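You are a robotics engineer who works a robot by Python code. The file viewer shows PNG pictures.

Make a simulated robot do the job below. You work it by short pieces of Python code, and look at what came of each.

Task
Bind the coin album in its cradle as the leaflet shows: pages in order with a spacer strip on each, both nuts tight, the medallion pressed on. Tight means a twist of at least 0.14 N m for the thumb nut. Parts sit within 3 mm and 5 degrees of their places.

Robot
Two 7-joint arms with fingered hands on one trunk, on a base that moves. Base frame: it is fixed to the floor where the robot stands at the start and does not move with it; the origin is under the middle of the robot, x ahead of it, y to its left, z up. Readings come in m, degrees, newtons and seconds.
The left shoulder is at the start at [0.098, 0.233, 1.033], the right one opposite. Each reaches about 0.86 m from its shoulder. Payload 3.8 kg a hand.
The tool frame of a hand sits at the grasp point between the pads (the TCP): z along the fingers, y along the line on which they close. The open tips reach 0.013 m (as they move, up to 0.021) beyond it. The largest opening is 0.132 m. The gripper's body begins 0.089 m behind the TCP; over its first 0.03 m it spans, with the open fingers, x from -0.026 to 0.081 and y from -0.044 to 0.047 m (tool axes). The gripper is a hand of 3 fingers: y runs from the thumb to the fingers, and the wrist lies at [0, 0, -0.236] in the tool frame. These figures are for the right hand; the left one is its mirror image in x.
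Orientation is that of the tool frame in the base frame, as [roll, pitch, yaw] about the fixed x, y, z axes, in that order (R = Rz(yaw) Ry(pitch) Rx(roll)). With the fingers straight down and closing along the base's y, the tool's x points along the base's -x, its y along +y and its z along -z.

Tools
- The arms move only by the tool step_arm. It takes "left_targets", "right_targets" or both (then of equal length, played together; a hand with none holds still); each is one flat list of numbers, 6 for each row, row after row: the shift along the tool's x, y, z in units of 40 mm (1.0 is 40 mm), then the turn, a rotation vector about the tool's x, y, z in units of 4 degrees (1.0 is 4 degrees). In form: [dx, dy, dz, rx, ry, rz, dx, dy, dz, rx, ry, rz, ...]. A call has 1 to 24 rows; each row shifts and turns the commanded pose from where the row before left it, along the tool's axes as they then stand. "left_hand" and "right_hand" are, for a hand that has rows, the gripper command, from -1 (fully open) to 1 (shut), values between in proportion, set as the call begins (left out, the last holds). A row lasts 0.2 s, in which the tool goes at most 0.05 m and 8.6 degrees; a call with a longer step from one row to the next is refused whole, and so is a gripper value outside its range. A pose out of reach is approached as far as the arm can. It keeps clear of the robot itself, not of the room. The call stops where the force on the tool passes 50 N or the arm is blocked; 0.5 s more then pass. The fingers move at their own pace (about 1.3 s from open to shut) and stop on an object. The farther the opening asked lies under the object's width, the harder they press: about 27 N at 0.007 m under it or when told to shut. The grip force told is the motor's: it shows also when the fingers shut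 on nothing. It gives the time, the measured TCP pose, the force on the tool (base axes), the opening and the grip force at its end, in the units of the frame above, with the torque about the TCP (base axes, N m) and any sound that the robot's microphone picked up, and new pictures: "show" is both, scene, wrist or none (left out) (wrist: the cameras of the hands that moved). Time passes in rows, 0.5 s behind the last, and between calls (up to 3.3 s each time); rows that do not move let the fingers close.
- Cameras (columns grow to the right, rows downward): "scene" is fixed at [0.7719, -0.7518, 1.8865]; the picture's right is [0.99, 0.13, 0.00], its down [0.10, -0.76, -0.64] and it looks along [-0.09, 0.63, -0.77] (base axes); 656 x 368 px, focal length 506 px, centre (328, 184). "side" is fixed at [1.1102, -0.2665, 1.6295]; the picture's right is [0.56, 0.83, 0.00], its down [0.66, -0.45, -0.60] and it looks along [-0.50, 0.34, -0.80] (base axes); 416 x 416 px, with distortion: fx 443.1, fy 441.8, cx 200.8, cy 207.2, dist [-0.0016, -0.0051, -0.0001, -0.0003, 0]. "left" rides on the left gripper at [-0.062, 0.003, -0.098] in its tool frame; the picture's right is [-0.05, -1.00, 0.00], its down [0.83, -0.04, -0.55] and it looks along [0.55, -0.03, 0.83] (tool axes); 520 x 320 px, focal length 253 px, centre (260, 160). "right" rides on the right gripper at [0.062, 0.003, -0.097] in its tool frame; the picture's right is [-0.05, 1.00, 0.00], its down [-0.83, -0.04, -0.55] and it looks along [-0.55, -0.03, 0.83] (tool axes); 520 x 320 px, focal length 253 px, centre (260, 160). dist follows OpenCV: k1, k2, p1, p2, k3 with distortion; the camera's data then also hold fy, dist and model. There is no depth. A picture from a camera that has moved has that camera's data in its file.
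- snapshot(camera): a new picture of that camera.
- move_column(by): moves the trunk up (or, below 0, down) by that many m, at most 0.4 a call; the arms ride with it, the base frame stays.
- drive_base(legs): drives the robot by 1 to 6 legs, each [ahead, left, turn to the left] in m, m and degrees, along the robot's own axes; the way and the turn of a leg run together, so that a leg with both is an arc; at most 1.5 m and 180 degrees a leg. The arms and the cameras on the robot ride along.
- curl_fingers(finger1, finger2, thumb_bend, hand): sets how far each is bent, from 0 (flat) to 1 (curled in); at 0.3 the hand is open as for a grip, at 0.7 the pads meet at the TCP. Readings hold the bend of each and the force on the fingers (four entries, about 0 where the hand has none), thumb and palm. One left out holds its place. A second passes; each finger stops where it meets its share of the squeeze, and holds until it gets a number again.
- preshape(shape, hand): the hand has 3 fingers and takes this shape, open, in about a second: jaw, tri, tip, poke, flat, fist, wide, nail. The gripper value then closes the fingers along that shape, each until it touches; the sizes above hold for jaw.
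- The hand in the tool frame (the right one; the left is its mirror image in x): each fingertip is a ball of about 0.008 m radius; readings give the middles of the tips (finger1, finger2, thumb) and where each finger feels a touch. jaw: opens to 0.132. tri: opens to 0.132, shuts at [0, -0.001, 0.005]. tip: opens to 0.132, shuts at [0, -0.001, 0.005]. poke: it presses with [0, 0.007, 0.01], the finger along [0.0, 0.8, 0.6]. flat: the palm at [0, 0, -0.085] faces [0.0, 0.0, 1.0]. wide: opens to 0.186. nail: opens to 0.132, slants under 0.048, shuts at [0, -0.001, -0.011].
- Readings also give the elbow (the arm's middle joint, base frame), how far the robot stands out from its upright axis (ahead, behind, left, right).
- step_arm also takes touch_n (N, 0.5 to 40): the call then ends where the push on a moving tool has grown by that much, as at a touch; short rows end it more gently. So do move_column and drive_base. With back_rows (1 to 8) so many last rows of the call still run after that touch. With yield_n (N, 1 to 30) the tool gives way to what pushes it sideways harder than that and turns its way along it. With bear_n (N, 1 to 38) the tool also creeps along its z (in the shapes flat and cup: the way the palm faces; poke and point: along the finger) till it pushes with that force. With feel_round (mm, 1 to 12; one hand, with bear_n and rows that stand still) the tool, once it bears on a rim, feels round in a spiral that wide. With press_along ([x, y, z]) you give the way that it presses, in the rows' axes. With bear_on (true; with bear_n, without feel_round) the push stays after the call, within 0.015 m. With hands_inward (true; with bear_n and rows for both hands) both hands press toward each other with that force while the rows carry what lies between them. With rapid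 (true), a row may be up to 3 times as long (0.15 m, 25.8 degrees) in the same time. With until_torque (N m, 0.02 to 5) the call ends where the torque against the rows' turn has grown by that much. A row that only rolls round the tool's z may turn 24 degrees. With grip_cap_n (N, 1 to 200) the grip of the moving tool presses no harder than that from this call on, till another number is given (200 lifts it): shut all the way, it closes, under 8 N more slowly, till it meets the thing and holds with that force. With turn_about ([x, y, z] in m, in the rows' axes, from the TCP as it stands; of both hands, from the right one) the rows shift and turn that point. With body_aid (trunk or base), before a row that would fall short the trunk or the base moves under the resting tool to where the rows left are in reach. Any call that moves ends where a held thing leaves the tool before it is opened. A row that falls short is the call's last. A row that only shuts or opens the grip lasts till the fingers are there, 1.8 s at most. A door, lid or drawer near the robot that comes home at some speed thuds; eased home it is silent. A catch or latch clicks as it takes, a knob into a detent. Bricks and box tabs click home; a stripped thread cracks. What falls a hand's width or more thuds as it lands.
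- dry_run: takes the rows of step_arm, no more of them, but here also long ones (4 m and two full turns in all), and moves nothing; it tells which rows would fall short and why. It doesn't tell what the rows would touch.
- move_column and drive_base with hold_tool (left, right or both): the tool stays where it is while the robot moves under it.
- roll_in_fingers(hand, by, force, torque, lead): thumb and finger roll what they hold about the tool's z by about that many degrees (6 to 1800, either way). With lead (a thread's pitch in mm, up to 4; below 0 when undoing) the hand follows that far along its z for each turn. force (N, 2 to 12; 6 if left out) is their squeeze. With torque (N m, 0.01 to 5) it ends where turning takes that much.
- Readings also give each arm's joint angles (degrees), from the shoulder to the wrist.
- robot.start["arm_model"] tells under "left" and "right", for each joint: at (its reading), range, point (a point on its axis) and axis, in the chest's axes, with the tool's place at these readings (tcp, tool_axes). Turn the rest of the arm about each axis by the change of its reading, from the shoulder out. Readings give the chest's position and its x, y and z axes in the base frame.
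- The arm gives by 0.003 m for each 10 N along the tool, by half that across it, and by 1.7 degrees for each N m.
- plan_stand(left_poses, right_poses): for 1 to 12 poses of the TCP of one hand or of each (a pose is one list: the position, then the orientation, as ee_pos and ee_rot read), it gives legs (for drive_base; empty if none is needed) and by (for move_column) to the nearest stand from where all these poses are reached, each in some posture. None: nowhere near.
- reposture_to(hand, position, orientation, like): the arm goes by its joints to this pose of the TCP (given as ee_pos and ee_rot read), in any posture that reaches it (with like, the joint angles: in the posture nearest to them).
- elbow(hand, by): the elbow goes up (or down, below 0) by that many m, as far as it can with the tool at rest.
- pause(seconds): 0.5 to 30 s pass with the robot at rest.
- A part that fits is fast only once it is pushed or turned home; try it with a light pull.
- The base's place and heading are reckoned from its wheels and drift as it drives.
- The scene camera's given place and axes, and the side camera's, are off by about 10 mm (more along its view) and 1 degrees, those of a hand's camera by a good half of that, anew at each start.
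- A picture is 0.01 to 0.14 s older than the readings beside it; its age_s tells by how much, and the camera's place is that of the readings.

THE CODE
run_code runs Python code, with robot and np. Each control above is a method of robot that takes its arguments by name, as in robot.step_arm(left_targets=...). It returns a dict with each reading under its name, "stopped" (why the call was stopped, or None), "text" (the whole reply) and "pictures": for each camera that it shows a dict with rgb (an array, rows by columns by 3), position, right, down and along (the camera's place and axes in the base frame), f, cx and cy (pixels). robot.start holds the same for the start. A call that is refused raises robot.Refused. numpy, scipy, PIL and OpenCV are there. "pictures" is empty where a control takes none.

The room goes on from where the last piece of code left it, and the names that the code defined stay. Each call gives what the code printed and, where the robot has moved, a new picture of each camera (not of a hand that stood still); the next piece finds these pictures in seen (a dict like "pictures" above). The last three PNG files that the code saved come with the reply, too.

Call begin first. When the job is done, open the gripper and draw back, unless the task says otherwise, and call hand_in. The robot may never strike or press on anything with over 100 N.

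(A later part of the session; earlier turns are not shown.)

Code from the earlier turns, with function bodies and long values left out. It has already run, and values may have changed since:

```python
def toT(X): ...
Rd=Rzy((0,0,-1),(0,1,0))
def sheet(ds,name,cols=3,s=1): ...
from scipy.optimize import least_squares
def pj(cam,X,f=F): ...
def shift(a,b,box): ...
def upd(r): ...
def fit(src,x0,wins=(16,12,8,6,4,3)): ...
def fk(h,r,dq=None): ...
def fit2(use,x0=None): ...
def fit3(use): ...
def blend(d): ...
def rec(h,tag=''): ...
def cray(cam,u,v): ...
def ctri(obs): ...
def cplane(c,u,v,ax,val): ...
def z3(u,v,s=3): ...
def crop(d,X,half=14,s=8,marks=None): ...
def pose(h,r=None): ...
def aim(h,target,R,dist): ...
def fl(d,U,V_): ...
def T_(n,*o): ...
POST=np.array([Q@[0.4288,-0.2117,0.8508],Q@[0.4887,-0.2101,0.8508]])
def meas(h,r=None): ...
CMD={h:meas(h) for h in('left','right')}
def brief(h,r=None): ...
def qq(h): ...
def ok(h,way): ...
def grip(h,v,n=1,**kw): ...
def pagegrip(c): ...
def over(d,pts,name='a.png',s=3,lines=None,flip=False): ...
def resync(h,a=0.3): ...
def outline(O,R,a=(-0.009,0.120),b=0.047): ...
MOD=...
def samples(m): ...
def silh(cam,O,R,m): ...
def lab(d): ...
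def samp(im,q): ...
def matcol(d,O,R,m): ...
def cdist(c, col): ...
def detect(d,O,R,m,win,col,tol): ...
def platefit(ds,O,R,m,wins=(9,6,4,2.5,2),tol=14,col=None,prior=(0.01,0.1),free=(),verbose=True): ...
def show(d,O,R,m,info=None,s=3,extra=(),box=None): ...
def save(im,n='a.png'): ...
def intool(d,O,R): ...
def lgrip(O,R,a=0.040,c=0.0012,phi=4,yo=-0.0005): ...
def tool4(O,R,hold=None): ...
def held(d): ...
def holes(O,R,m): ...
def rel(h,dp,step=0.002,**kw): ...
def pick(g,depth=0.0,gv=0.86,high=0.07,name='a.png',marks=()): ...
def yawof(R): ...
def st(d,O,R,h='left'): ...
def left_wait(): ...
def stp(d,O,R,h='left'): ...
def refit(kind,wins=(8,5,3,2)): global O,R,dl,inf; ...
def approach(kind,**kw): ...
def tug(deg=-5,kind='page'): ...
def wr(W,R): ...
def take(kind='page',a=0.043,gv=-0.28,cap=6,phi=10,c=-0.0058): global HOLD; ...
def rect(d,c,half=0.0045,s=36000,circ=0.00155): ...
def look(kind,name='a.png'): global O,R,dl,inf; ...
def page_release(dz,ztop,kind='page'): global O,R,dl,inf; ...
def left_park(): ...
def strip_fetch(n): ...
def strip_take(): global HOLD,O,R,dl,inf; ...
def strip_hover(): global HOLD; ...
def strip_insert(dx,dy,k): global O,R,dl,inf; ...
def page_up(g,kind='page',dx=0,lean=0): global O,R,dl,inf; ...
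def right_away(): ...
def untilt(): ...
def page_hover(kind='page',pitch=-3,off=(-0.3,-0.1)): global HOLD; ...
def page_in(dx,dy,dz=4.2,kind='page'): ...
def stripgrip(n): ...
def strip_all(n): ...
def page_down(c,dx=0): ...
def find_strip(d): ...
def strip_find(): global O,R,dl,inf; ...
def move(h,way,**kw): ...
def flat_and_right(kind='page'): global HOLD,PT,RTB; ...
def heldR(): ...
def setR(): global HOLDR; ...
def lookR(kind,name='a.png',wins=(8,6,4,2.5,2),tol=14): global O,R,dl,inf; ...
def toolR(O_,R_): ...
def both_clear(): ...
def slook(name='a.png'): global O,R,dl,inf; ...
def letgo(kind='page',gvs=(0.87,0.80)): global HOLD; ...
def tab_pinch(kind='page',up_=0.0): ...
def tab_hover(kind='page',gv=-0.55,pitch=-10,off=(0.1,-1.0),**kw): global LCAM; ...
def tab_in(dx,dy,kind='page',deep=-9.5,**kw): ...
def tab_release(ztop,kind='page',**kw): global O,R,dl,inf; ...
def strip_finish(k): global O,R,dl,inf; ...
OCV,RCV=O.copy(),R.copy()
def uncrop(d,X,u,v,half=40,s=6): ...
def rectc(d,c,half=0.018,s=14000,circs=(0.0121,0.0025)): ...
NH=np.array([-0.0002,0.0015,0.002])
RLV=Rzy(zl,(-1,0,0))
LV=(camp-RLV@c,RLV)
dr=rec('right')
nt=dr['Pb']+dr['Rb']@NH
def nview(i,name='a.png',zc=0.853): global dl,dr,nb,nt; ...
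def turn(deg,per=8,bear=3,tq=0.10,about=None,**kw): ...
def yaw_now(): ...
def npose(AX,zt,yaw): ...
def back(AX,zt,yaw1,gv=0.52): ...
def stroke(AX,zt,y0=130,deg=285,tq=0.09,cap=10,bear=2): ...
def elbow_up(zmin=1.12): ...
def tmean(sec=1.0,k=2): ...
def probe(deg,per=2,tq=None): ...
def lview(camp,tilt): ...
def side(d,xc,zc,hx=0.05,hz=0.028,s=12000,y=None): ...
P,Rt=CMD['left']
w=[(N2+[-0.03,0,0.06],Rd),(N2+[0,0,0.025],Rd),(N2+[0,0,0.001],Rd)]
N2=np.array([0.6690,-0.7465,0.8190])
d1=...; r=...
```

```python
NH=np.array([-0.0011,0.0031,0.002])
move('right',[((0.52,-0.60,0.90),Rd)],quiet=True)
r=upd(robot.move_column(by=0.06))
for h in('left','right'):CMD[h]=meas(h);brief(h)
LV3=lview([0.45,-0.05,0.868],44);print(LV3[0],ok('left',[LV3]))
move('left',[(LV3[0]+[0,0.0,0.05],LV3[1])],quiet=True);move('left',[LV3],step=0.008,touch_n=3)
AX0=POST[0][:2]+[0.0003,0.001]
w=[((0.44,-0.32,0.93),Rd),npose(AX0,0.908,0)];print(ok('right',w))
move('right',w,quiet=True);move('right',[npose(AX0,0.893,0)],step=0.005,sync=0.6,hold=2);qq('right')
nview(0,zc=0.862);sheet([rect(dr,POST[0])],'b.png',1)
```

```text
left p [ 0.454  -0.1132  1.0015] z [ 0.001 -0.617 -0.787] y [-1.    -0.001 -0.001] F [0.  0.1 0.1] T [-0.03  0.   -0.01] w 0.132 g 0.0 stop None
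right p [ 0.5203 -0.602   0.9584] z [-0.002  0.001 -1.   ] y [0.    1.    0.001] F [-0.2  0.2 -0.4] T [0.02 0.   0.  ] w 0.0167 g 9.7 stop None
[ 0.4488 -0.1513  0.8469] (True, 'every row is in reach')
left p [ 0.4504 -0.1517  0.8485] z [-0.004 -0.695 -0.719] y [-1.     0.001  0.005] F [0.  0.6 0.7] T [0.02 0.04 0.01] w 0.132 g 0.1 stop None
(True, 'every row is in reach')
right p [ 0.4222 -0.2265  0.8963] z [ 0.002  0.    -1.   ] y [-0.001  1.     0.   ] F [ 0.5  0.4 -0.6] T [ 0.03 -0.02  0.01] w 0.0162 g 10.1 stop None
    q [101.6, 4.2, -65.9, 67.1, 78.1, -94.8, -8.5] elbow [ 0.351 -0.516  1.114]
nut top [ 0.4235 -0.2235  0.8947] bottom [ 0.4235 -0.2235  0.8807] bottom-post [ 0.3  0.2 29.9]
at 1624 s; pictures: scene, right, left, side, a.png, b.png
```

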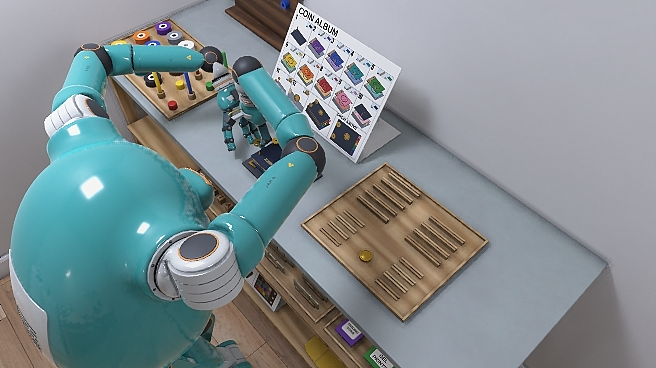

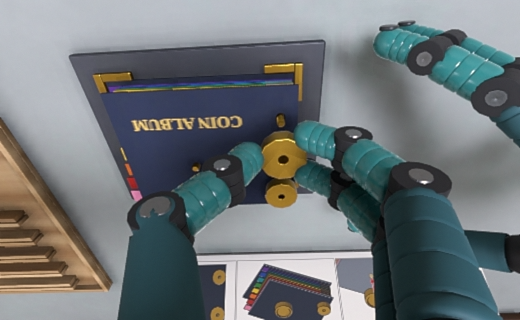

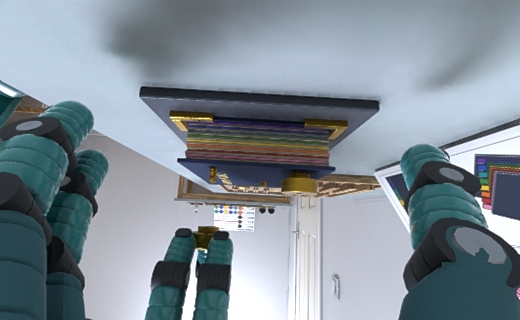

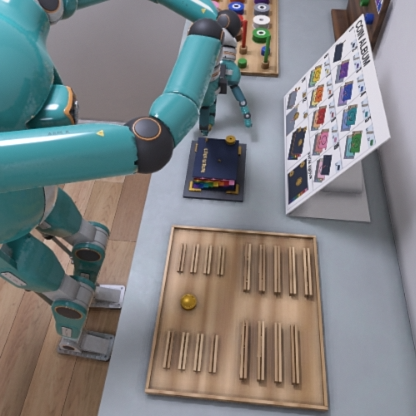

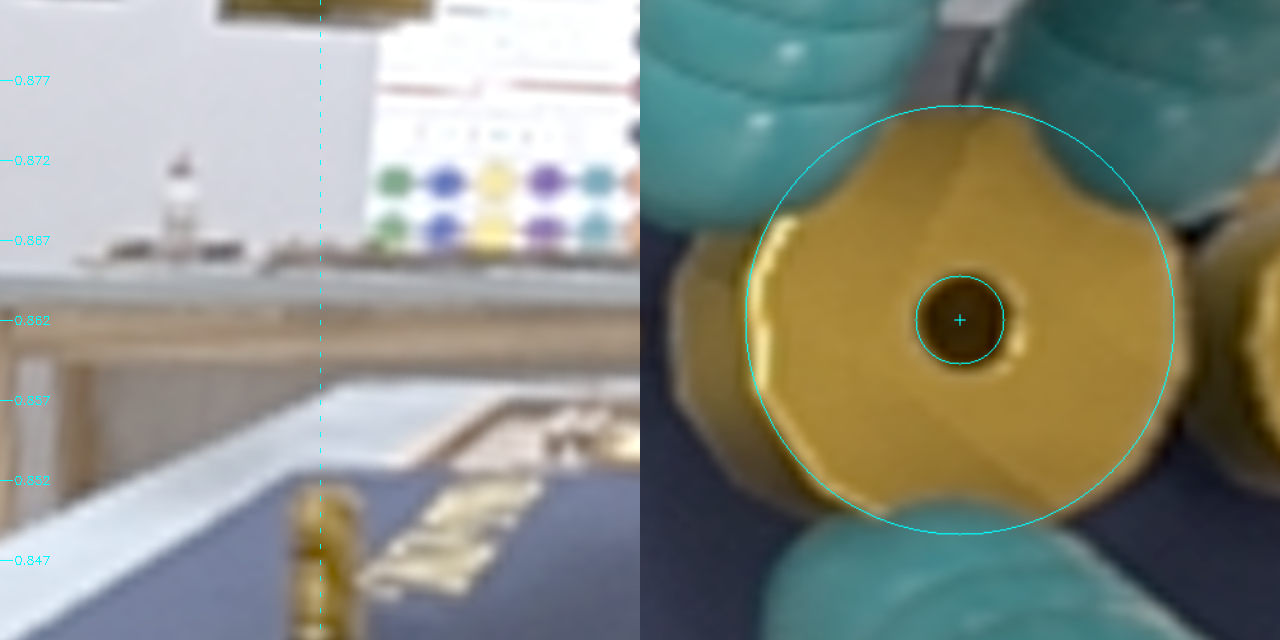

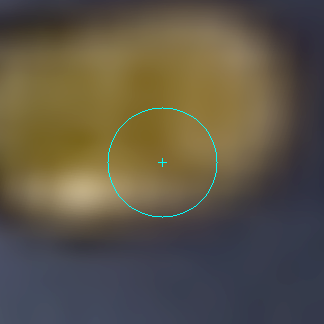

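```python
qq('left')
rel('right',(0.2,1.2,-16),step=0.005,quiet=True);rel('right',(0,0,-10.5),step=0.002,touch_n=2.5,hold=2)
nview(0)
Oq,Rq,iq=platefit(dr,OCV,RCV,MOD['cover'],prior=(0.01,0.01));print(holes(Oq,Rq,MOD['cover']));save(show(dr,Oq,Rq,MOD['cover'],s=2,extra=[POST[0]]),'c.png')
```

```text
q [47.1, 75.6, -40.4, 96.3, -59.5, 63.0, 15.0] elbow [0.18  0.128 1.077]
right p [ 0.4215 -0.2257  0.8696] z [ 0.002  0.    -1.   ] y [-0.001  1.     0.   ] F [ 0.2 -0.6 -0.3] T [0.02 0.02 0.03] w 0.0162 g 10.2 stop None
nut top [ 0.4228 -0.2224  0.8676] bottom [ 0.4228 -0.2224  0.8536] bottom-post [-0.4  1.3  2.8]
fit med 0.12 inliers [42, 26, 1, 0] of 77 dO [-0.8 -0.   2.5] dR [-2.3 -1.9 -1.3] {}
[[ 0.4223 -0.2216  0.8432]
 [ 0.4816 -0.223   0.841 ]]
at 1627 s; pictures: scene, right, side, a.png, c.png
```

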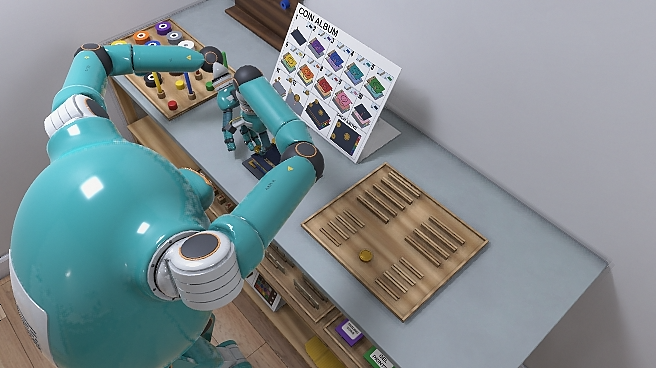

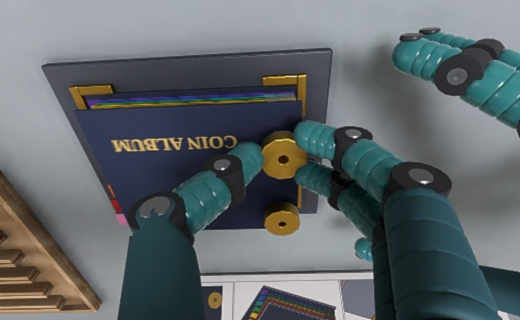

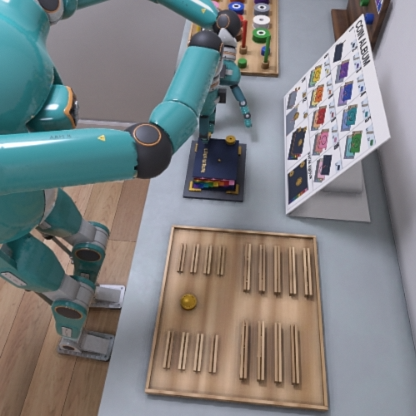

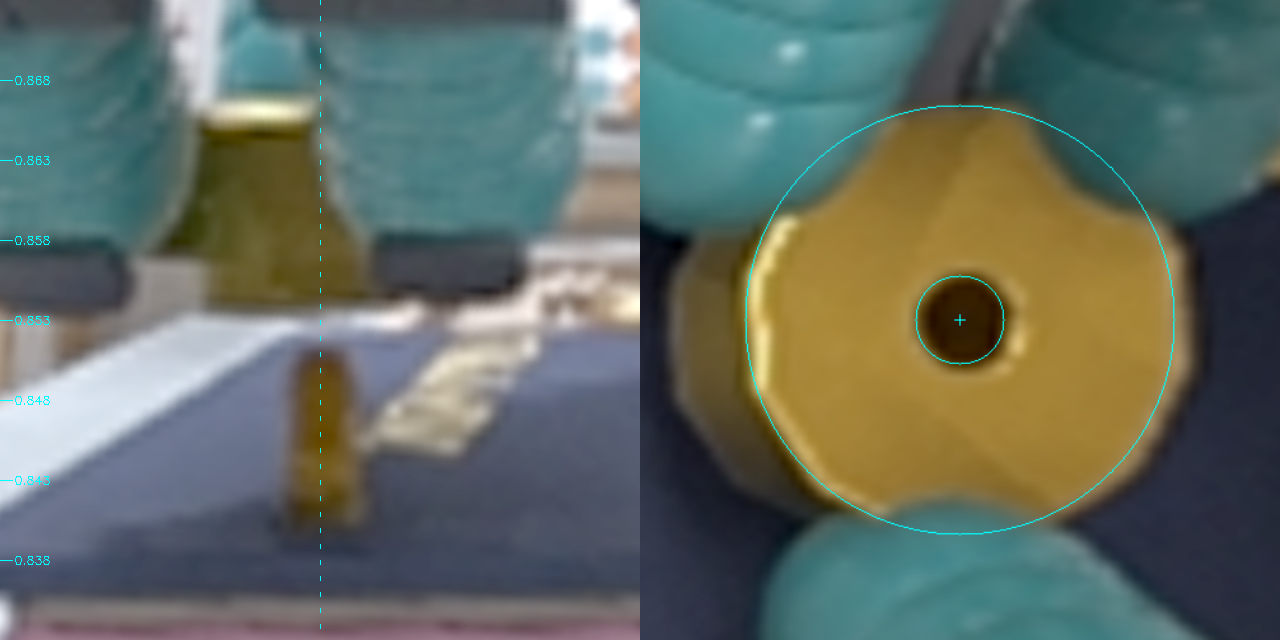

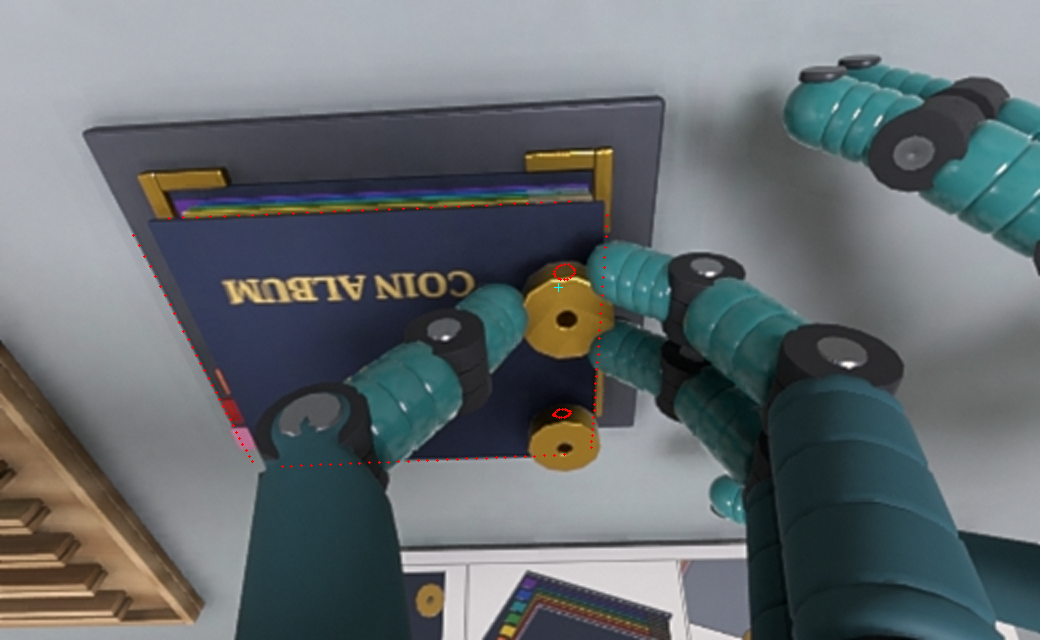

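```python
fn=cplane(dr,*z3(565,448,2),2,0.8568);print(fn);dy=float(np.clip((fn[1]-nt[1])*1000,-1,1));print(dy)
rel('right',(0.9,dy,-1.5),step=0.001,touch_n=2.5);nview(0,'b.png')
r=rel('right',(0,0,-9.5),step=0.001,touch_n=3);nview(0);print(r['right_finger forces'],r.get('right_touch'))
```

```text
[ 0.4826 -0.2228  0.8568]
-0.3221947020512761
right p [ 0.4225 -0.2252  0.8678] z [ 0.002 -0.    -1.   ] y [-0.001  1.    -0.   ] F [ 0.4  0.3 -0.7] T [ 0.04  0.01 -0.04] w 0.0162 g 9.9 stop None
nut top [ 0.4235 -0.222   0.8659] bottom [ 0.4235 -0.222   0.8519] bottom-post [0.3 1.7 1.1]
right p [ 0.4222 -0.2258  0.8612] z [ 0.002  0.001 -1.   ] y [-0.001  1.     0.001] F [-0.7  0.3  0.8] T [ 0.02 -0.01  0.04] w 0.0138 g 10.2 stop stopped in row 11 (right hand): the force on the tool changed by as much as was asked; the commanded pose now lies on the row's line, as far along as the tool got
nut top [ 0.4235 -0.2229  0.8591] bottom [ 0.4235 -0.2229  0.8451] bottom-post [ 0.3  0.8 -5.7]
[4.7, 4.8, 0.1, 0.0, 8.0, 0.1] [[0.0085, 0.01, 0.0032], [-0.0089, 0.0101, 0.0047], [0.0004, -0.0091, 0.0047]]
at 1630 s; pictures: scene, right, side, b.png, a.png
```

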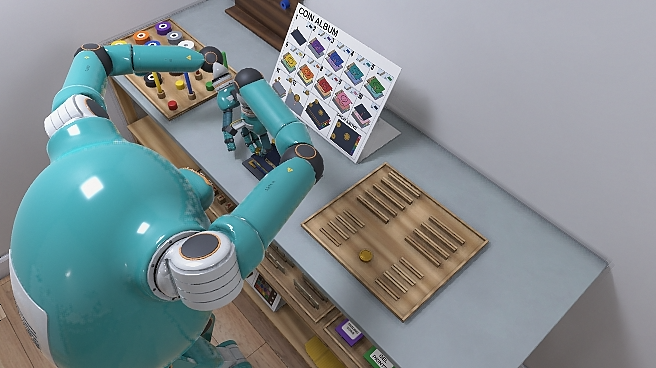

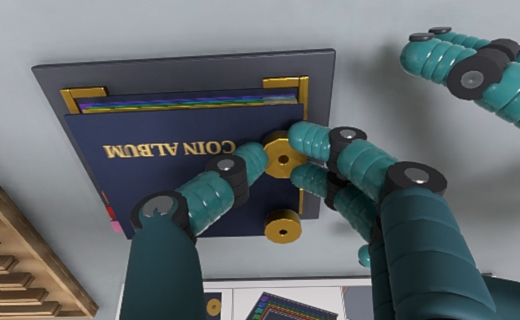

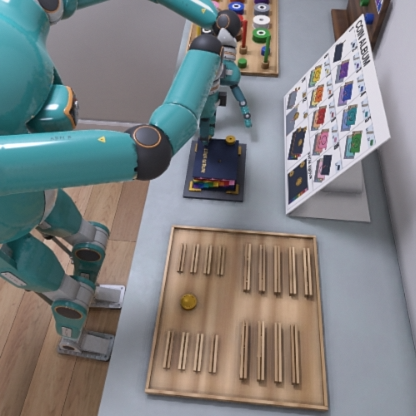

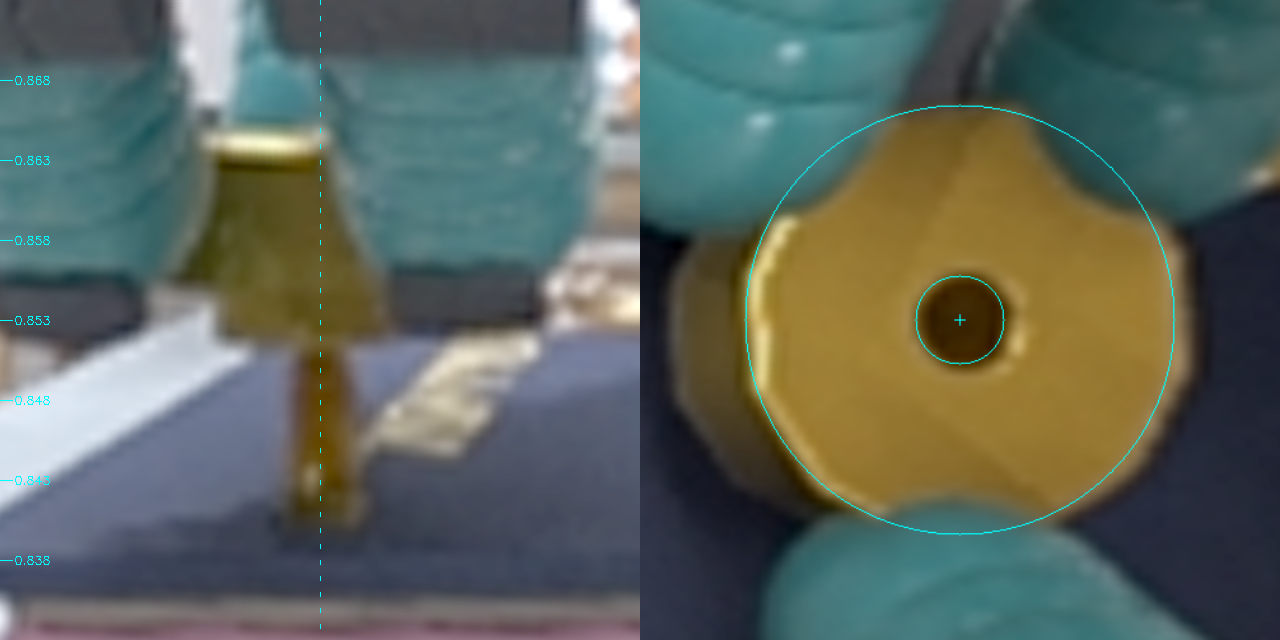

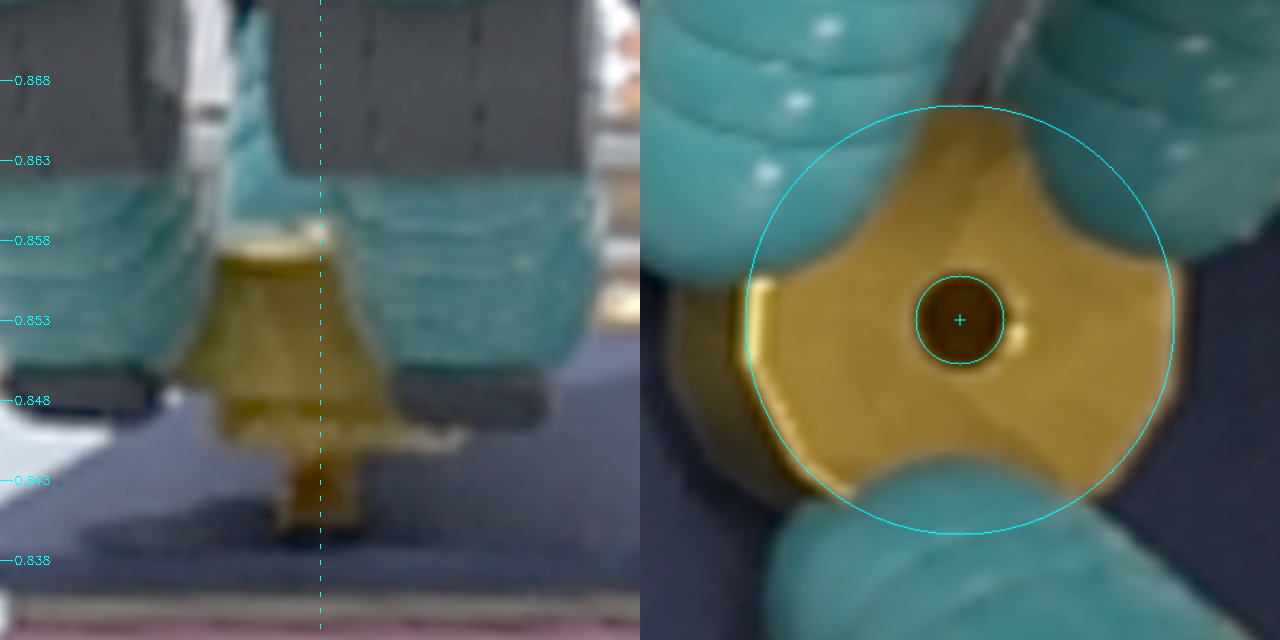

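```python
Q0=-9;TOT=0
r=upd(robot.step_arm(right_targets=[0]*6*4,bear_n=3));brief('right');CMD['right']=meas('right')
y0=yaw_now();r=turn(152);TOT+=y0-yaw_now();nview(0,'b.png')
r=rel('right',(0,0,0.8),step=0.001,hold=2)
r=rel('right',(0,0,2.5),step=0.0008,touch_n=3,hold=0);r=upd(robot.pause(seconds=0.5));brief('right');nview(0);print(TOT)
```

```text
right p [ 0.4224 -0.2259  0.861 ] z [ 0.002  0.001 -1.   ] y [-0.     1.     0.001] F [ 0.  -0.5  2.6] T [-0.01 -0.01  0.01] w 0.0138 g 9.9 stop None
right p [ 0.4229 -0.2201  0.8605] z [ 0.005  0.001 -1.   ] y [ 0.47  -0.883  0.001] F [-2.8 -1.   3.3] T [-0.05 -0.02  0.02] w 0.0149 g 10.4 stop None
    q7 137.0 ff [4.2, 5.7, 0.0, 0.1, 8.3, 0.0] nut top [ 0.4234 -0.2233  0.8585]
nut top [ 0.423  -0.2232  0.8585] bottom [ 0.423  -0.2232  0.8445] bottom-post [-0.2  0.5 -6.3]
right p [ 0.4229 -0.22    0.8606] z [ 0.004  0.001 -1.   ] y [ 0.471 -0.882  0.001] F [-1.7 -1.7  0.9] T [-0.04  0.    0.02] w 0.0149 g 10.2 stop None
right p [ 0.423  -0.2195  0.8626] z [ 0.004  0.    -1.   ] y [ 0.471 -0.882  0.002] F [-0.6 -0.1 -2. ] T [-0.04 -0.    0.02] w 0.0145 g 10.3 stop None
right p [ 0.4231 -0.2195  0.8626] z [ 0.004  0.001 -1.   ] y [ 0.471 -0.882  0.001] F [-1.   0.3 -2.5] T [-0.06  0.01  0.01] w 0.0144 g 9.7 stop None
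nut top [ 0.4232 -0.2228  0.8607] bottom [ 0.4232 -0.2228  0.8467] bottom-post [ 0.   0.9 -4.1]
151.98962214726822
at 1638 s; pictures: scene, right, side, b.png, a.png
```

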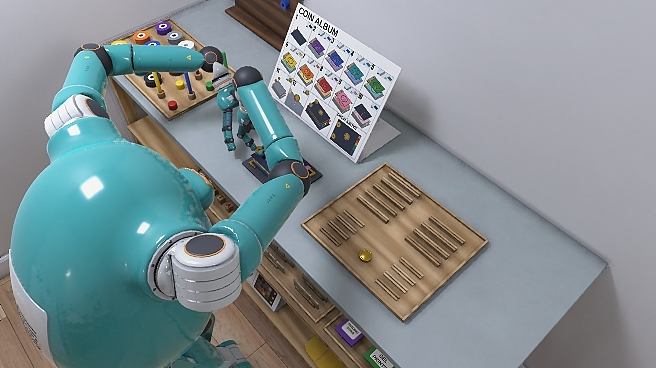

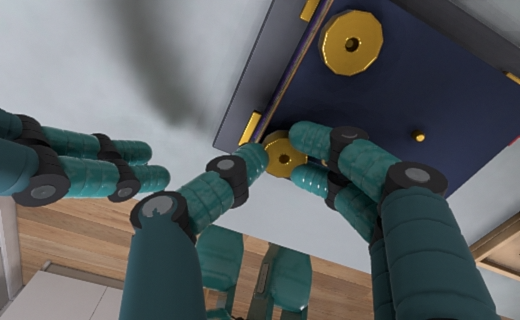

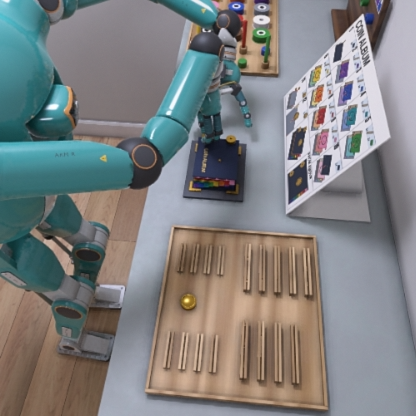

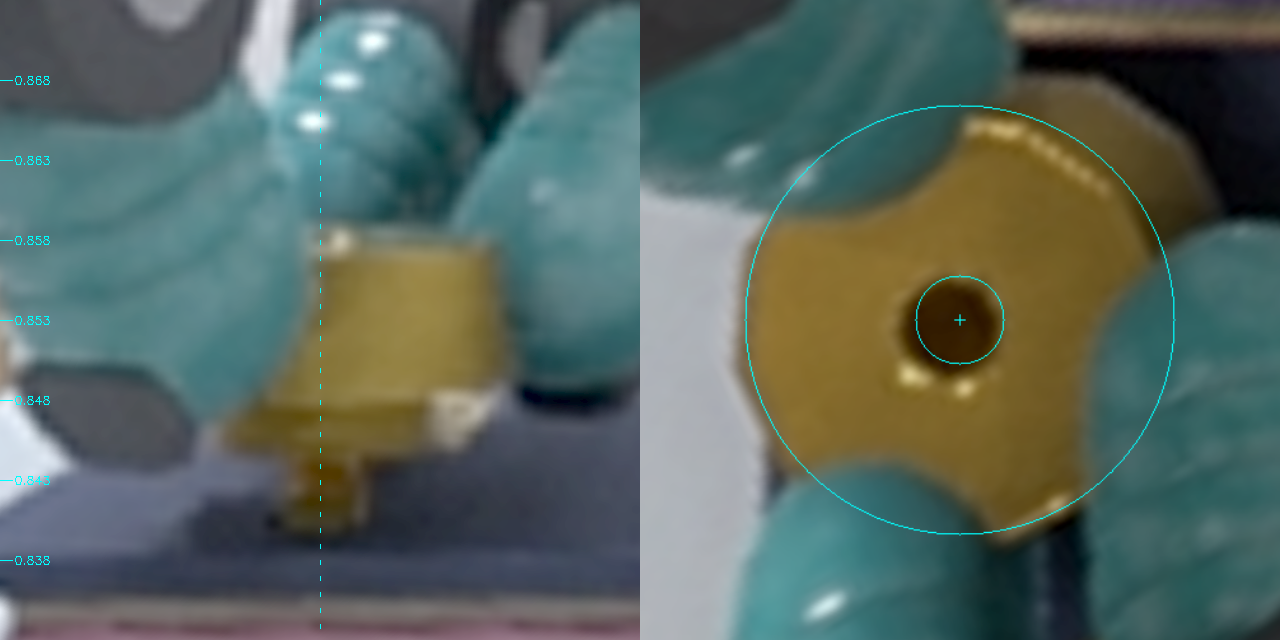

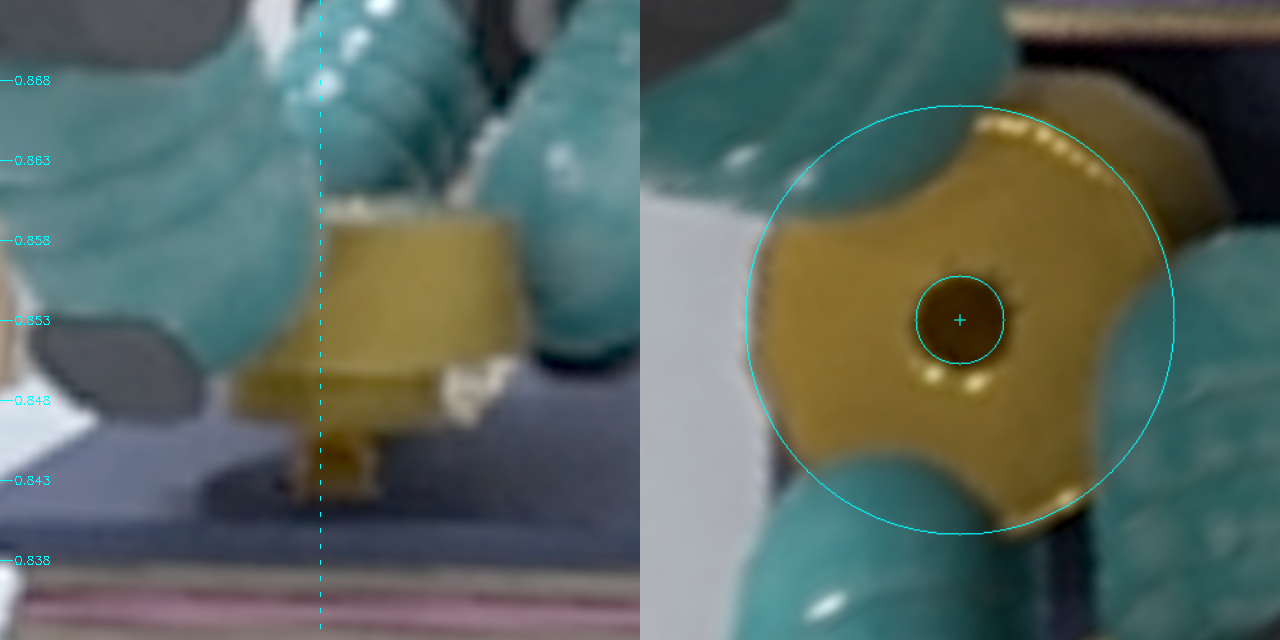

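```python
r=rel('right',(0,0,-2.8),step=0.0008,hold=2)
NH=np.array([-0.0003,0.0018,0.002]);AX=np.array([0.4232,-0.2229]);zt=0.8585
def stroke2(AX,zt,y0=135,deg=280,tq=0.09,cap=10,bear=1.5):
    global TOT
    grip('right',0.52,2);elbow_up(1.10)
    back(AX,zt,y0);r=grip('right',1.0,3,grip_cap_n=cap);print('  closed F',toT(r['right_contact_force']).round(1),r['right_finger forces'],'q7',r['right_joint angles'][6])
    for part in(deg/2,deg/2):
        a=yaw_now();r=turn(part,bear=bear,tq=tq);TOT+=a-yaw_now()
        if r['stopped']:break
    print('TOT',round(TOT));return r
for k in range(4):
    r=stroke2(AX,zt)
    if r['stopped']:break
    zt-=0.00062
nview(0)
```

```text
right p [ 0.4231 -0.2192  0.8606] z [ 0.004  0.002 -1.   ] y [ 0.473 -0.881  0.   ] F [-3.  -1.9  2.3] T [-0.06 -0.01 -0.01] w 0.0125 g 9.9 stop None
    q [103.8, 3.4, -75.8, 63.7, 84.1, -85.8, 143.0] elbow [ 0.346 -0.507  1.121]
  closed F [ 1.3 -0.   0.1] [3.9, 4.3, 0.0, 0.0, 8.9, 0.0] q7 -144.2
right p [ 0.4224 -0.2246  0.8587] z [-0.003  0.001 -1.   ] y [0.089 0.996 0.001] F [-1.  -0.5 -0.3] T [-0.01  0.01  0.03] w 0.017 g 10.5 stop None
    q7 -3.8 ff [6.7, 4.3, 0.1, 0.0, 8.5, 0.0] nut top [ 0.4229 -0.2228  0.8567]
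right p [ 0.4226 -0.2209  0.8592] z [-0.005 -0.001 -1.   ] y [ 0.567 -0.824 -0.002] F [-1.5  1.5  1.4] T [0.   0.04 0.04] w 0.0168 g 10.1 stop None
    q7 133.4 ff [5.9, 4.5, 0.0, 0.0, 9.6, 0.0] nut top [ 0.4234 -0.2225  0.8572]
TOT 432
    q [103.1, 3.4, -74.8, 63.9, 83.1, -86.7, 136.1] elbow [ 0.348 -0.507  1.114]
  closed F [ 0.8  0.5 -0.7] [2.5, 3.0, 0.1, 0.0, 6.5, 0.0] q7 -144.2
right p [ 0.4233 -0.2254  0.859 ] z [ 0.002  0.001 -1.   ] y [0.081 0.997 0.001] F [-1.5  0.5  0.3] T [ 0.01 -0.    0.04] w 0.0166 g 10.0 stop None
    q7 -4.3 ff [5.8, 4.4, 0.1, 0.1, 7.5, 0.0] nut top [ 0.4238 -0.2236  0.857 ]
right p [ 0.4224 -0.2212  0.8583] z [ 0.004  0.    -1.   ] y [ 0.578 -0.816  0.002] F [1.1 0.9 0.6] T [ 0.02 -0.02  0.01] w 0.0166 g 10.1 stop None
    q7 132.7 ff [6.0, 4.7, 0.0, 0.0, 8.0, 0.1] nut top [ 0.4232 -0.2228  0.8563]
TOT 712
    q [103.1, 3.5, -75.5, 64.2, 83.3, -86.0, 135.8] elbow [ 0.347 -0.508  1.12 ]
  closed F [ 0.5  0.4 -0.8] [3.9, 4.7, 0.0, 0.0, 9.3, 0.1] q7 -144.1
right p [ 0.4222 -0.2248  0.8584] z [ 0.  0. -1.] y [0.093 0.996 0.   ] F [ 1.5 -1.4 -0.4] T [ 0.01 -0.01  0.01] w 0.0169 g 9.8 stop None
    q7 -3.4 ff [4.9, 4.7, 0.0, 0.0, 9.1, 0.0] nut top [ 0.4226 -0.2231  0.8564]
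right p [ 0.421  -0.2205  0.8578] z [-0.006  0.002 -1.   ] y [ 0.573 -0.82  -0.005] F [0.8 0.8 0.6] T [ 0.03 -0.02  0.01] w 0.0158 g 10.3 stop None
    q7 132.9 ff [6.4, 4.4, 0.0, 0.1, 8.7, 0.0] nut top [ 0.4218 -0.2221  0.8558]
TOT 992
    q [103.9, 3.8, -76.6, 64.3, 84.8, -85.3, 136.2] elbow [ 0.345 -0.508  1.121]
  closed F [ 0.3 -0.4 -0.3] [2.0, 3.0, 0.0, 0.0, 5.6, 0.0] q7 -144.0
right p [ 0.4221 -0.2244  0.8567] z [ 0.005  0.004 -1.   ] y [0.089 0.996 0.005] F [-1.1  2.2  3. ] T [0.05 0.   0.  ] w 0.017 g 10.5 stop None
    q7 -3.3 ff [6.2, 5.8, 0.0, 0.1, 8.0, 0.0] nut top [ 0.4226 -0.2226  0.8547]
right p [ 0.4218 -0.2213  0.8566] z [ 0.002  0.001 -1.   ] y [ 0.572 -0.82   0.001] F [0.5 1.6 2.6] T [ 0.01 -0.02  0.06] w 0.0163 g 9.6 stop None
    q7 133.9 ff [5.7, 5.8, 0.0, 0.0, 8.9, 0.1] nut top [ 0.4226 -0.2229  0.8546]
TOT 1273
nut top [ 0.4223 -0.2229  0.8547] bottom [ 0.4223 -0.2229  0.8407] bottom-post [ -0.9   0.8 -10.1]
at 1722 s; pictures: scene, right, side, a.png
```

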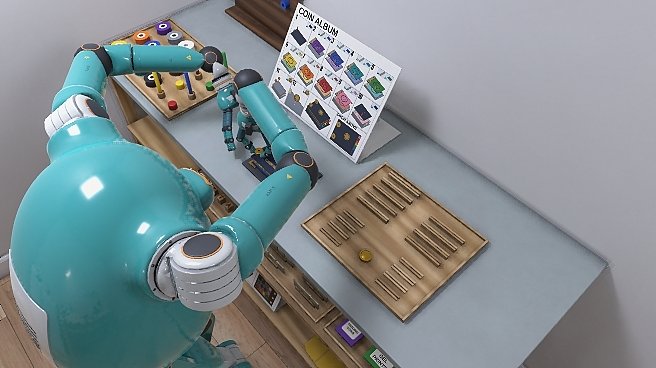

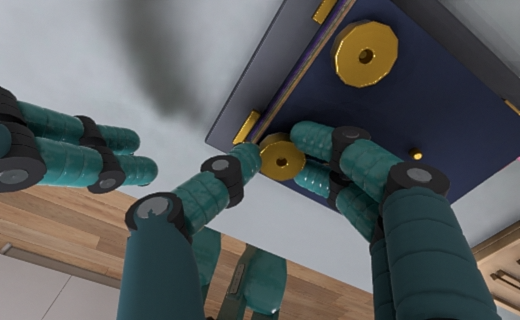

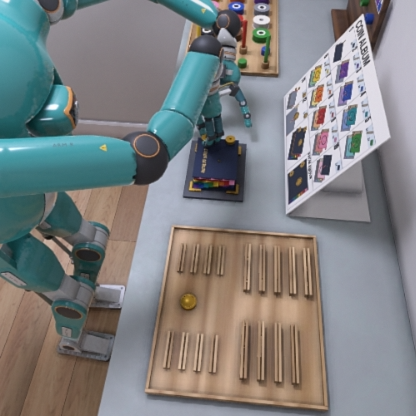

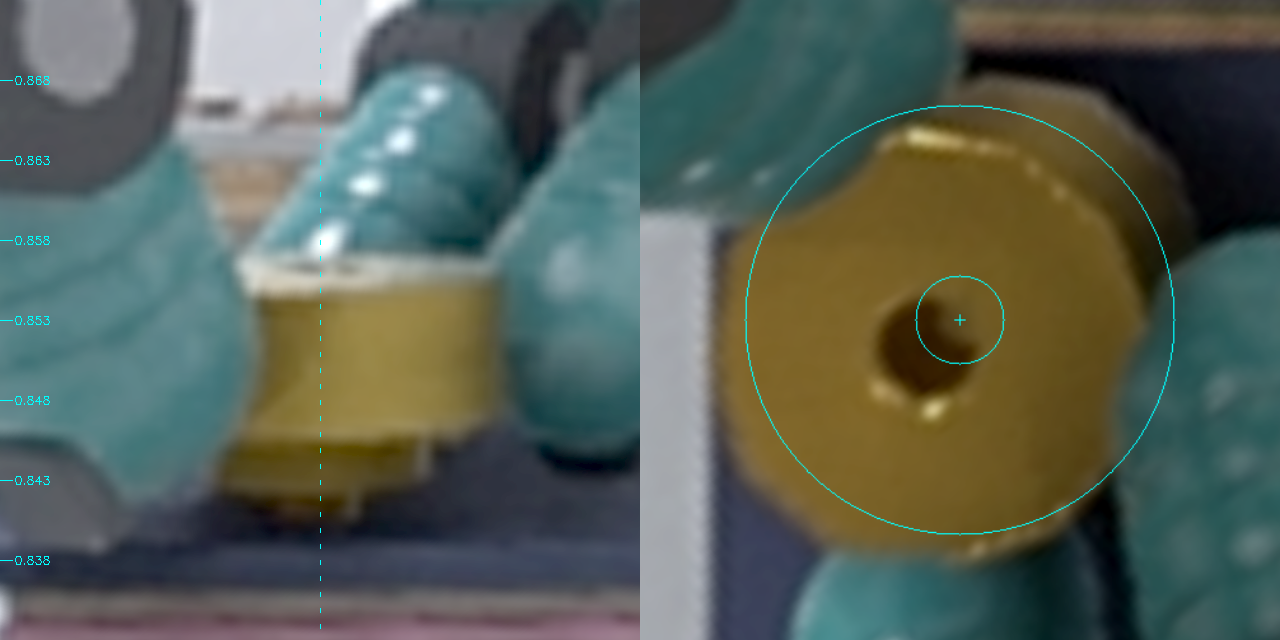

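```python
r=stroke2(AX,0.8566,bear=1.2);print(tmean(0.5,4));nview(0)
```

```text
q [103.6, 3.7, -76.4, 64.5, 84.0, -85.4, 136.6] elbow [ 0.349 -0.508  1.118]
  closed F [-0.2 -0.5  1.4] [2.3, 4.1, 0.0, 0.0, 5.5, 0.0] q7 -143.9
right p [ 0.4224 -0.2238  0.8567] z [-0.001  0.005 -1.   ] y [0.094 0.996 0.005] F [-2.5  1.6  1.5] T [0.   0.03 0.04] w 0.0187 g 10.6 stop None
    q7 -3.4 ff [4.6, 6.2, 0.1, 0.0, 7.9, 0.0] nut top [ 0.4229 -0.2221  0.8547]
right p [ 0.4214 -0.2232  0.8561] z [ 0.003  0.005 -1.   ] y [0.963 0.27  0.004] F [-1.   1.4 -0.3] T [0.02 0.01 0.11] w 0.0175 g 9.4 stop stopped in row 10 (right hand): the torque grew by the amount asked; the commanded pose is now the measured one
    q7 64.8 ff [6.4, 6.3, 0.1, 0.0, 7.7, 0.0] nut top [ 0.4232 -0.223   0.8541]
TOT 1482
(array([ 0.0164, -0.0126,  0.11  ]), array([-0.4151,  0.7238,  0.4   ]), array([0.13, 0.06, 0.13, 0.12]))
nut top [ 0.423  -0.2232  0.8539] bottom [ 0.4231 -0.2231  0.8399] bottom-post [ -0.2   0.6 -10.9]
at 1743 s; pictures: scene, right, side, a.png
```

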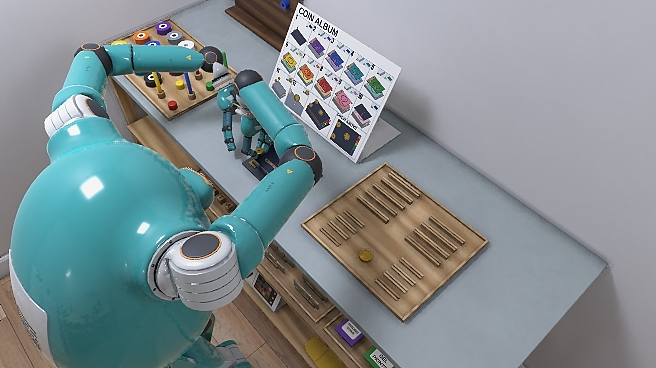

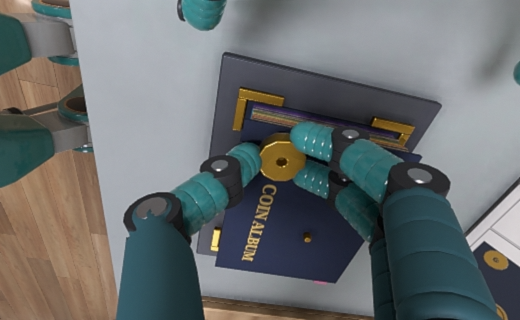

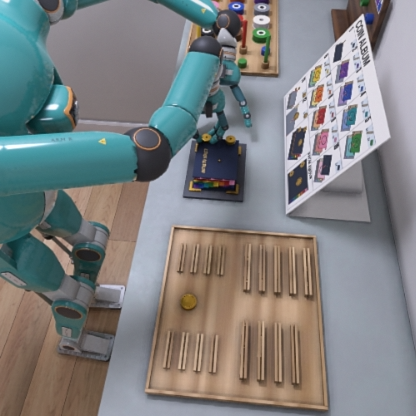

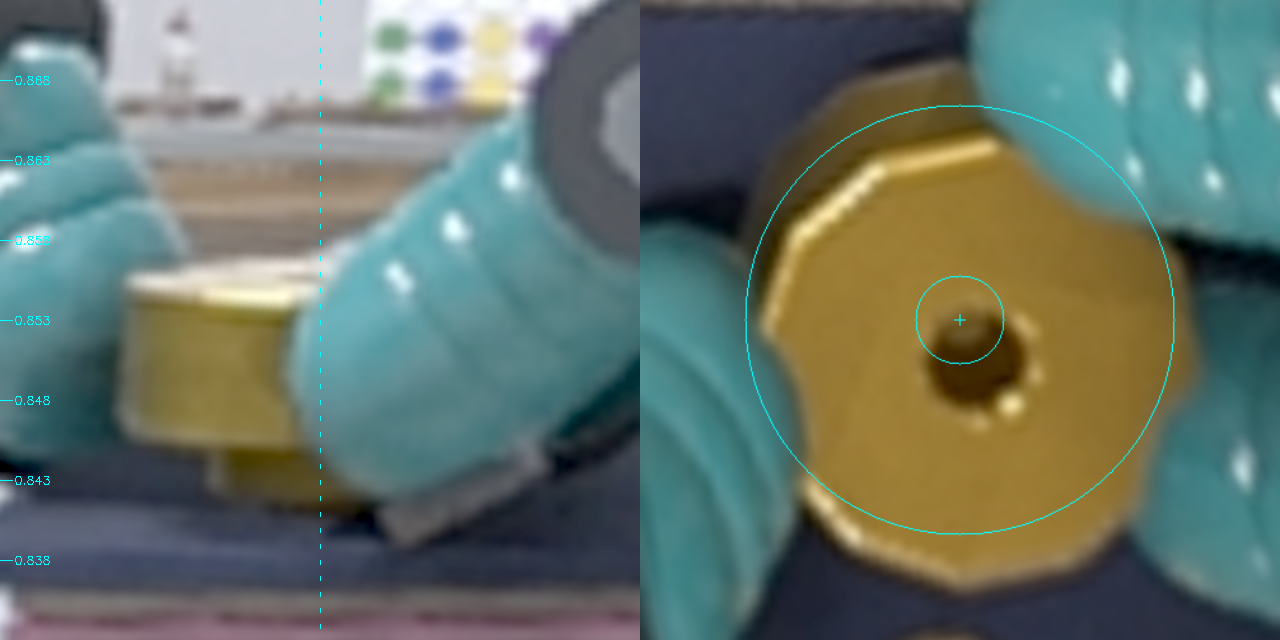

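```python
def nphase(d,c):
    L=lab(d);cd=d['cam'][0][:2]-c[:2];cd/=np.linalg.norm(cd)
    c=c.copy()
    for it in range(2):
        P=[]
        for th in np.radians(np.arange(0,360,2)):
            u=np.array([np.cos(th),np.sin(th),0])
            if u[:2]@cd>0.15:continue
            rr=np.arange(0.008,0.0165,0.00005);v=samp(L,pj(d['cam'],c+rr[:,None]*u));b=v[:,2]
            if b[0]<25:continue
            k=np.argmax(b<b[0]*0.5-2)
            if k==0 or k+20>=len(rr) or v[k+20,1]<-8 or v[k-20:k,1].min()<-6:continue
            P.append(c[:2]+rr[k]*u[:2])
        P=np.array(P);best=None
        for p0 in np.radians([0,10,20]):
            def f(x):
                q=P-x[:2];a=(np.arctan2(q[:,1],q[:,0])-x[2])%(np.pi/6)-np.pi/12
                return np.r_[(np.linalg.norm(q,axis=1)*np.cos(a)-x[3])*1000,(x[3]-0.0119)*2000]
            s=least_squares(f,np.r_[c[:2],p0,0.0119],loss='cauchy',f_scale=0.1,x_scale=[.001,.001,.1,.001])
            if best is None or s.cost<best.cost:best=s
        c[:2]=best.x[:2]
    return np.degrees(best.x[2])%30,c[:2],len(P),np.median(abs(best.fun))
def nstate(ztop=0.856):
    global dr
    dr=rec('right');ph,c,n,e=nphase(dr,np.r_[AX,ztop]);print('   nut phase',round(ph,1),'centre',c,n,round(e,3));return ph
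grip('right',0.52,2);y=yaw_now();move('right',[npose(AX,0.8560,y+10)],quiet=True,sync=0.5,hold=2);nstate()
r=grip('right',1.0,5,grip_cap_n=18);print(r['right_finger forces'],tmean(0.5,3));nstate()
for k in range(8):
    t=probe(1.5,per=0.75);nstate()
    if t>0.20:break
print(tmean(0.5,6))
```

```text
nut phase 25.3 centre [ 0.4232 -0.2238] 99 0.038
[5.7, 6.0, 0.1, 0.0, 12.5, 0.0] (array([-0.0016, -0.014 , -0.0533]), array([-1.4119, -0.3124,  0.    ]), array([-0.04, -0.05, -0.07]))
   nut phase 26.8 centre [ 0.4234 -0.2237] 52 0.023
yaw -65.9 Tz -0.003 [ 0.01 -0.03  0.01] F [-2.1 -0.9 -0.3] ff [7.4, 7.1, 0.0, 0.0, 16.2, 0.1] stop None []
   nut phase 26.6 centre [ 0.4235 -0.2231] 53 0.039
yaw -67.3 Tz 0.02 [0.02 0.01 0.03] F [-0.7 -0.6  0.4] ff [8.6, 7.0, 0.0, 0.0, 15.0, 0.1] stop None []
   nut phase 26.5 centre [ 0.4234 -0.2232] 52 0.045
yaw -69.0 Tz 0.04 [0.02 0.05 0.05] F [-1.  -0.1  0.4] ff [9.3, 6.9, 0.2, 0.0, 14.8, 0.1] stop None []
   nut phase 25.4 centre [ 0.4238 -0.2238] 51 0.038
yaw -70.0 Tz 0.08 [0.06 0.06 0.12] F [-0.   0.  -0.1] ff [10.1, 7.2, 0.1, 0.0, 14.8, 0.0] stop None []
   nut phase 25.6 centre [ 0.4234 -0.2235] 50 0.045
yaw -71.7 Tz 0.107 [0.12 0.06 0.14] F [-1.3 -0.1  0.4] ff [10.2, 7.4, 0.0, 0.1, 15.0, 0.0] stop None []
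   nut phase 25.3 centre [ 0.4234 -0.2234] 51 0.054
yaw -73.1 Tz 0.143 [0.16 0.13 0.14] F [ 0.1  0.3 -0.1] ff [10.7, 7.8, 0.0, 0.1, 15.3, 0.1] stop None []
   nut phase 24.9 centre [ 0.4237 -0.2236] 51 0.051
yaw -74.5 Tz 0.127 [0.11 0.15 0.12] F [-1.1  1.1 -0.3] ff [11.3, 7.4, 0.0, 0.1, 15.5, 0.0] stop None []
   nut phase 26.7 centre [ 0.4238 -0.2238] 51 0.055
yaw -76.0 Tz 0.167 [0.18 0.15 0.17] F [-1.2  1.2 -0.6] ff [11.4, 7.8, 0.0, 0.1, 15.8, 0.1] stop None []
   nut phase 25.7 centre [ 0.4238 -0.2234] 51 0.051
(array([ 0.0067, -0.0138,  0.1633]), array([-1.3017,  0.6477,  0.0833]), array([0.16, 0.17, 0.17, 0.17, 0.17, 0.14]))
at 1770 s; pictures: scene, side
```

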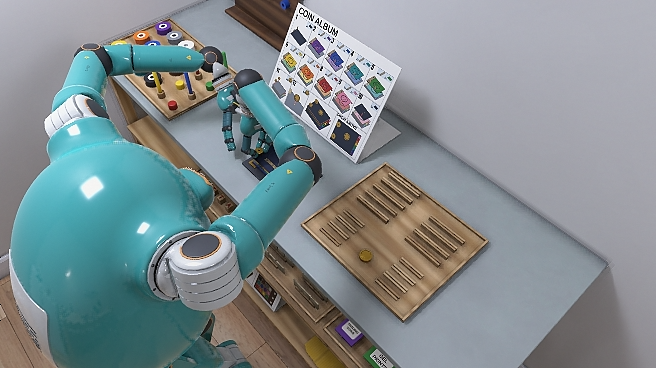

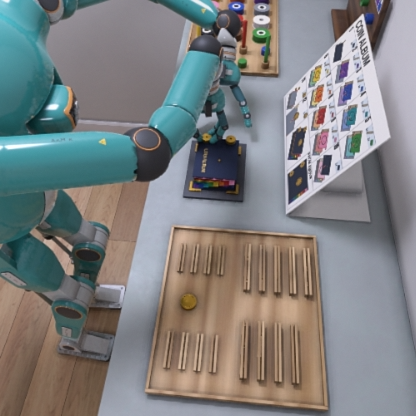

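```python
for k in range(6):
    t=probe(1.5,per=0.75);nstate()
    if t>0.22:break
print(tmean(0.5,8));nview(0)
```

```text
yaw -77.5 Tz 0.15 [0.14 0.17 0.14] F [-0.9  0.8  0.1] ff [11.6, 8.3, 0.0, 0.1, 16.1, 0.0] stop None []
   nut phase 24.7 centre [ 0.4234 -0.2233] 51 0.045
yaw -79.1 Tz 0.18 [0.17 0.2  0.17] F [-1.1  2.2  0.1] ff [12.5, 7.8, 0.0, 0.1, 16.1, 0.0] stop None []
   nut phase 23.6 centre [ 0.4243 -0.2243] 52 0.06
yaw -80.6 Tz 0.203 [0.23 0.19 0.19] F [-2.   2.1 -0.2] ff [12.4, 7.8, 0.0, 0.0, 16.8, 0.1] stop None []
   nut phase 22.9 centre [ 0.4236 -0.2237] 52 0.056
yaw -81.9 Tz 0.213 [0.25 0.21 0.18] F [-0.5  1.1 -0.4] ff [12.1, 8.3, 0.0, 0.0, 16.5, 0.0] stop None []
   nut phase 21.5 centre [ 0.4235 -0.2239] 51 0.049
yaw -83.8 Tz 0.22 [0.21 0.21 0.24] F [-0.7  0.7 -0.2] ff [12.2, 8.5, 0.1, 0.0, 16.4, 0.1] stop None []
   nut phase 21.5 centre [ 0.4236 -0.2236] 51 0.055
yaw -84.8 Tz 0.223 [0.24 0.19 0.24] F [-0.7  3.   0.1] ff [13.3, 8.4, 0.0, 0.2, 16.2, 0.0] stop None []
   nut phase 19.4 centre [ 0.4231 -0.2244] 54 0.051
(array([ 0.0173, -0.0118,  0.215 ]), array([-0.2417,  2.7769,  0.2625]), array([0.21, 0.2 , 0.24, 0.2 , 0.19, 0.21, 0.23, 0.24]))
nut top [ 0.4221 -0.2227  0.8562] bottom [ 0.4221 -0.2226  0.8422] bottom-post [-1.1  1.1 -8.6]
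at 1787 s; pictures: scene, right, side, a.png
```

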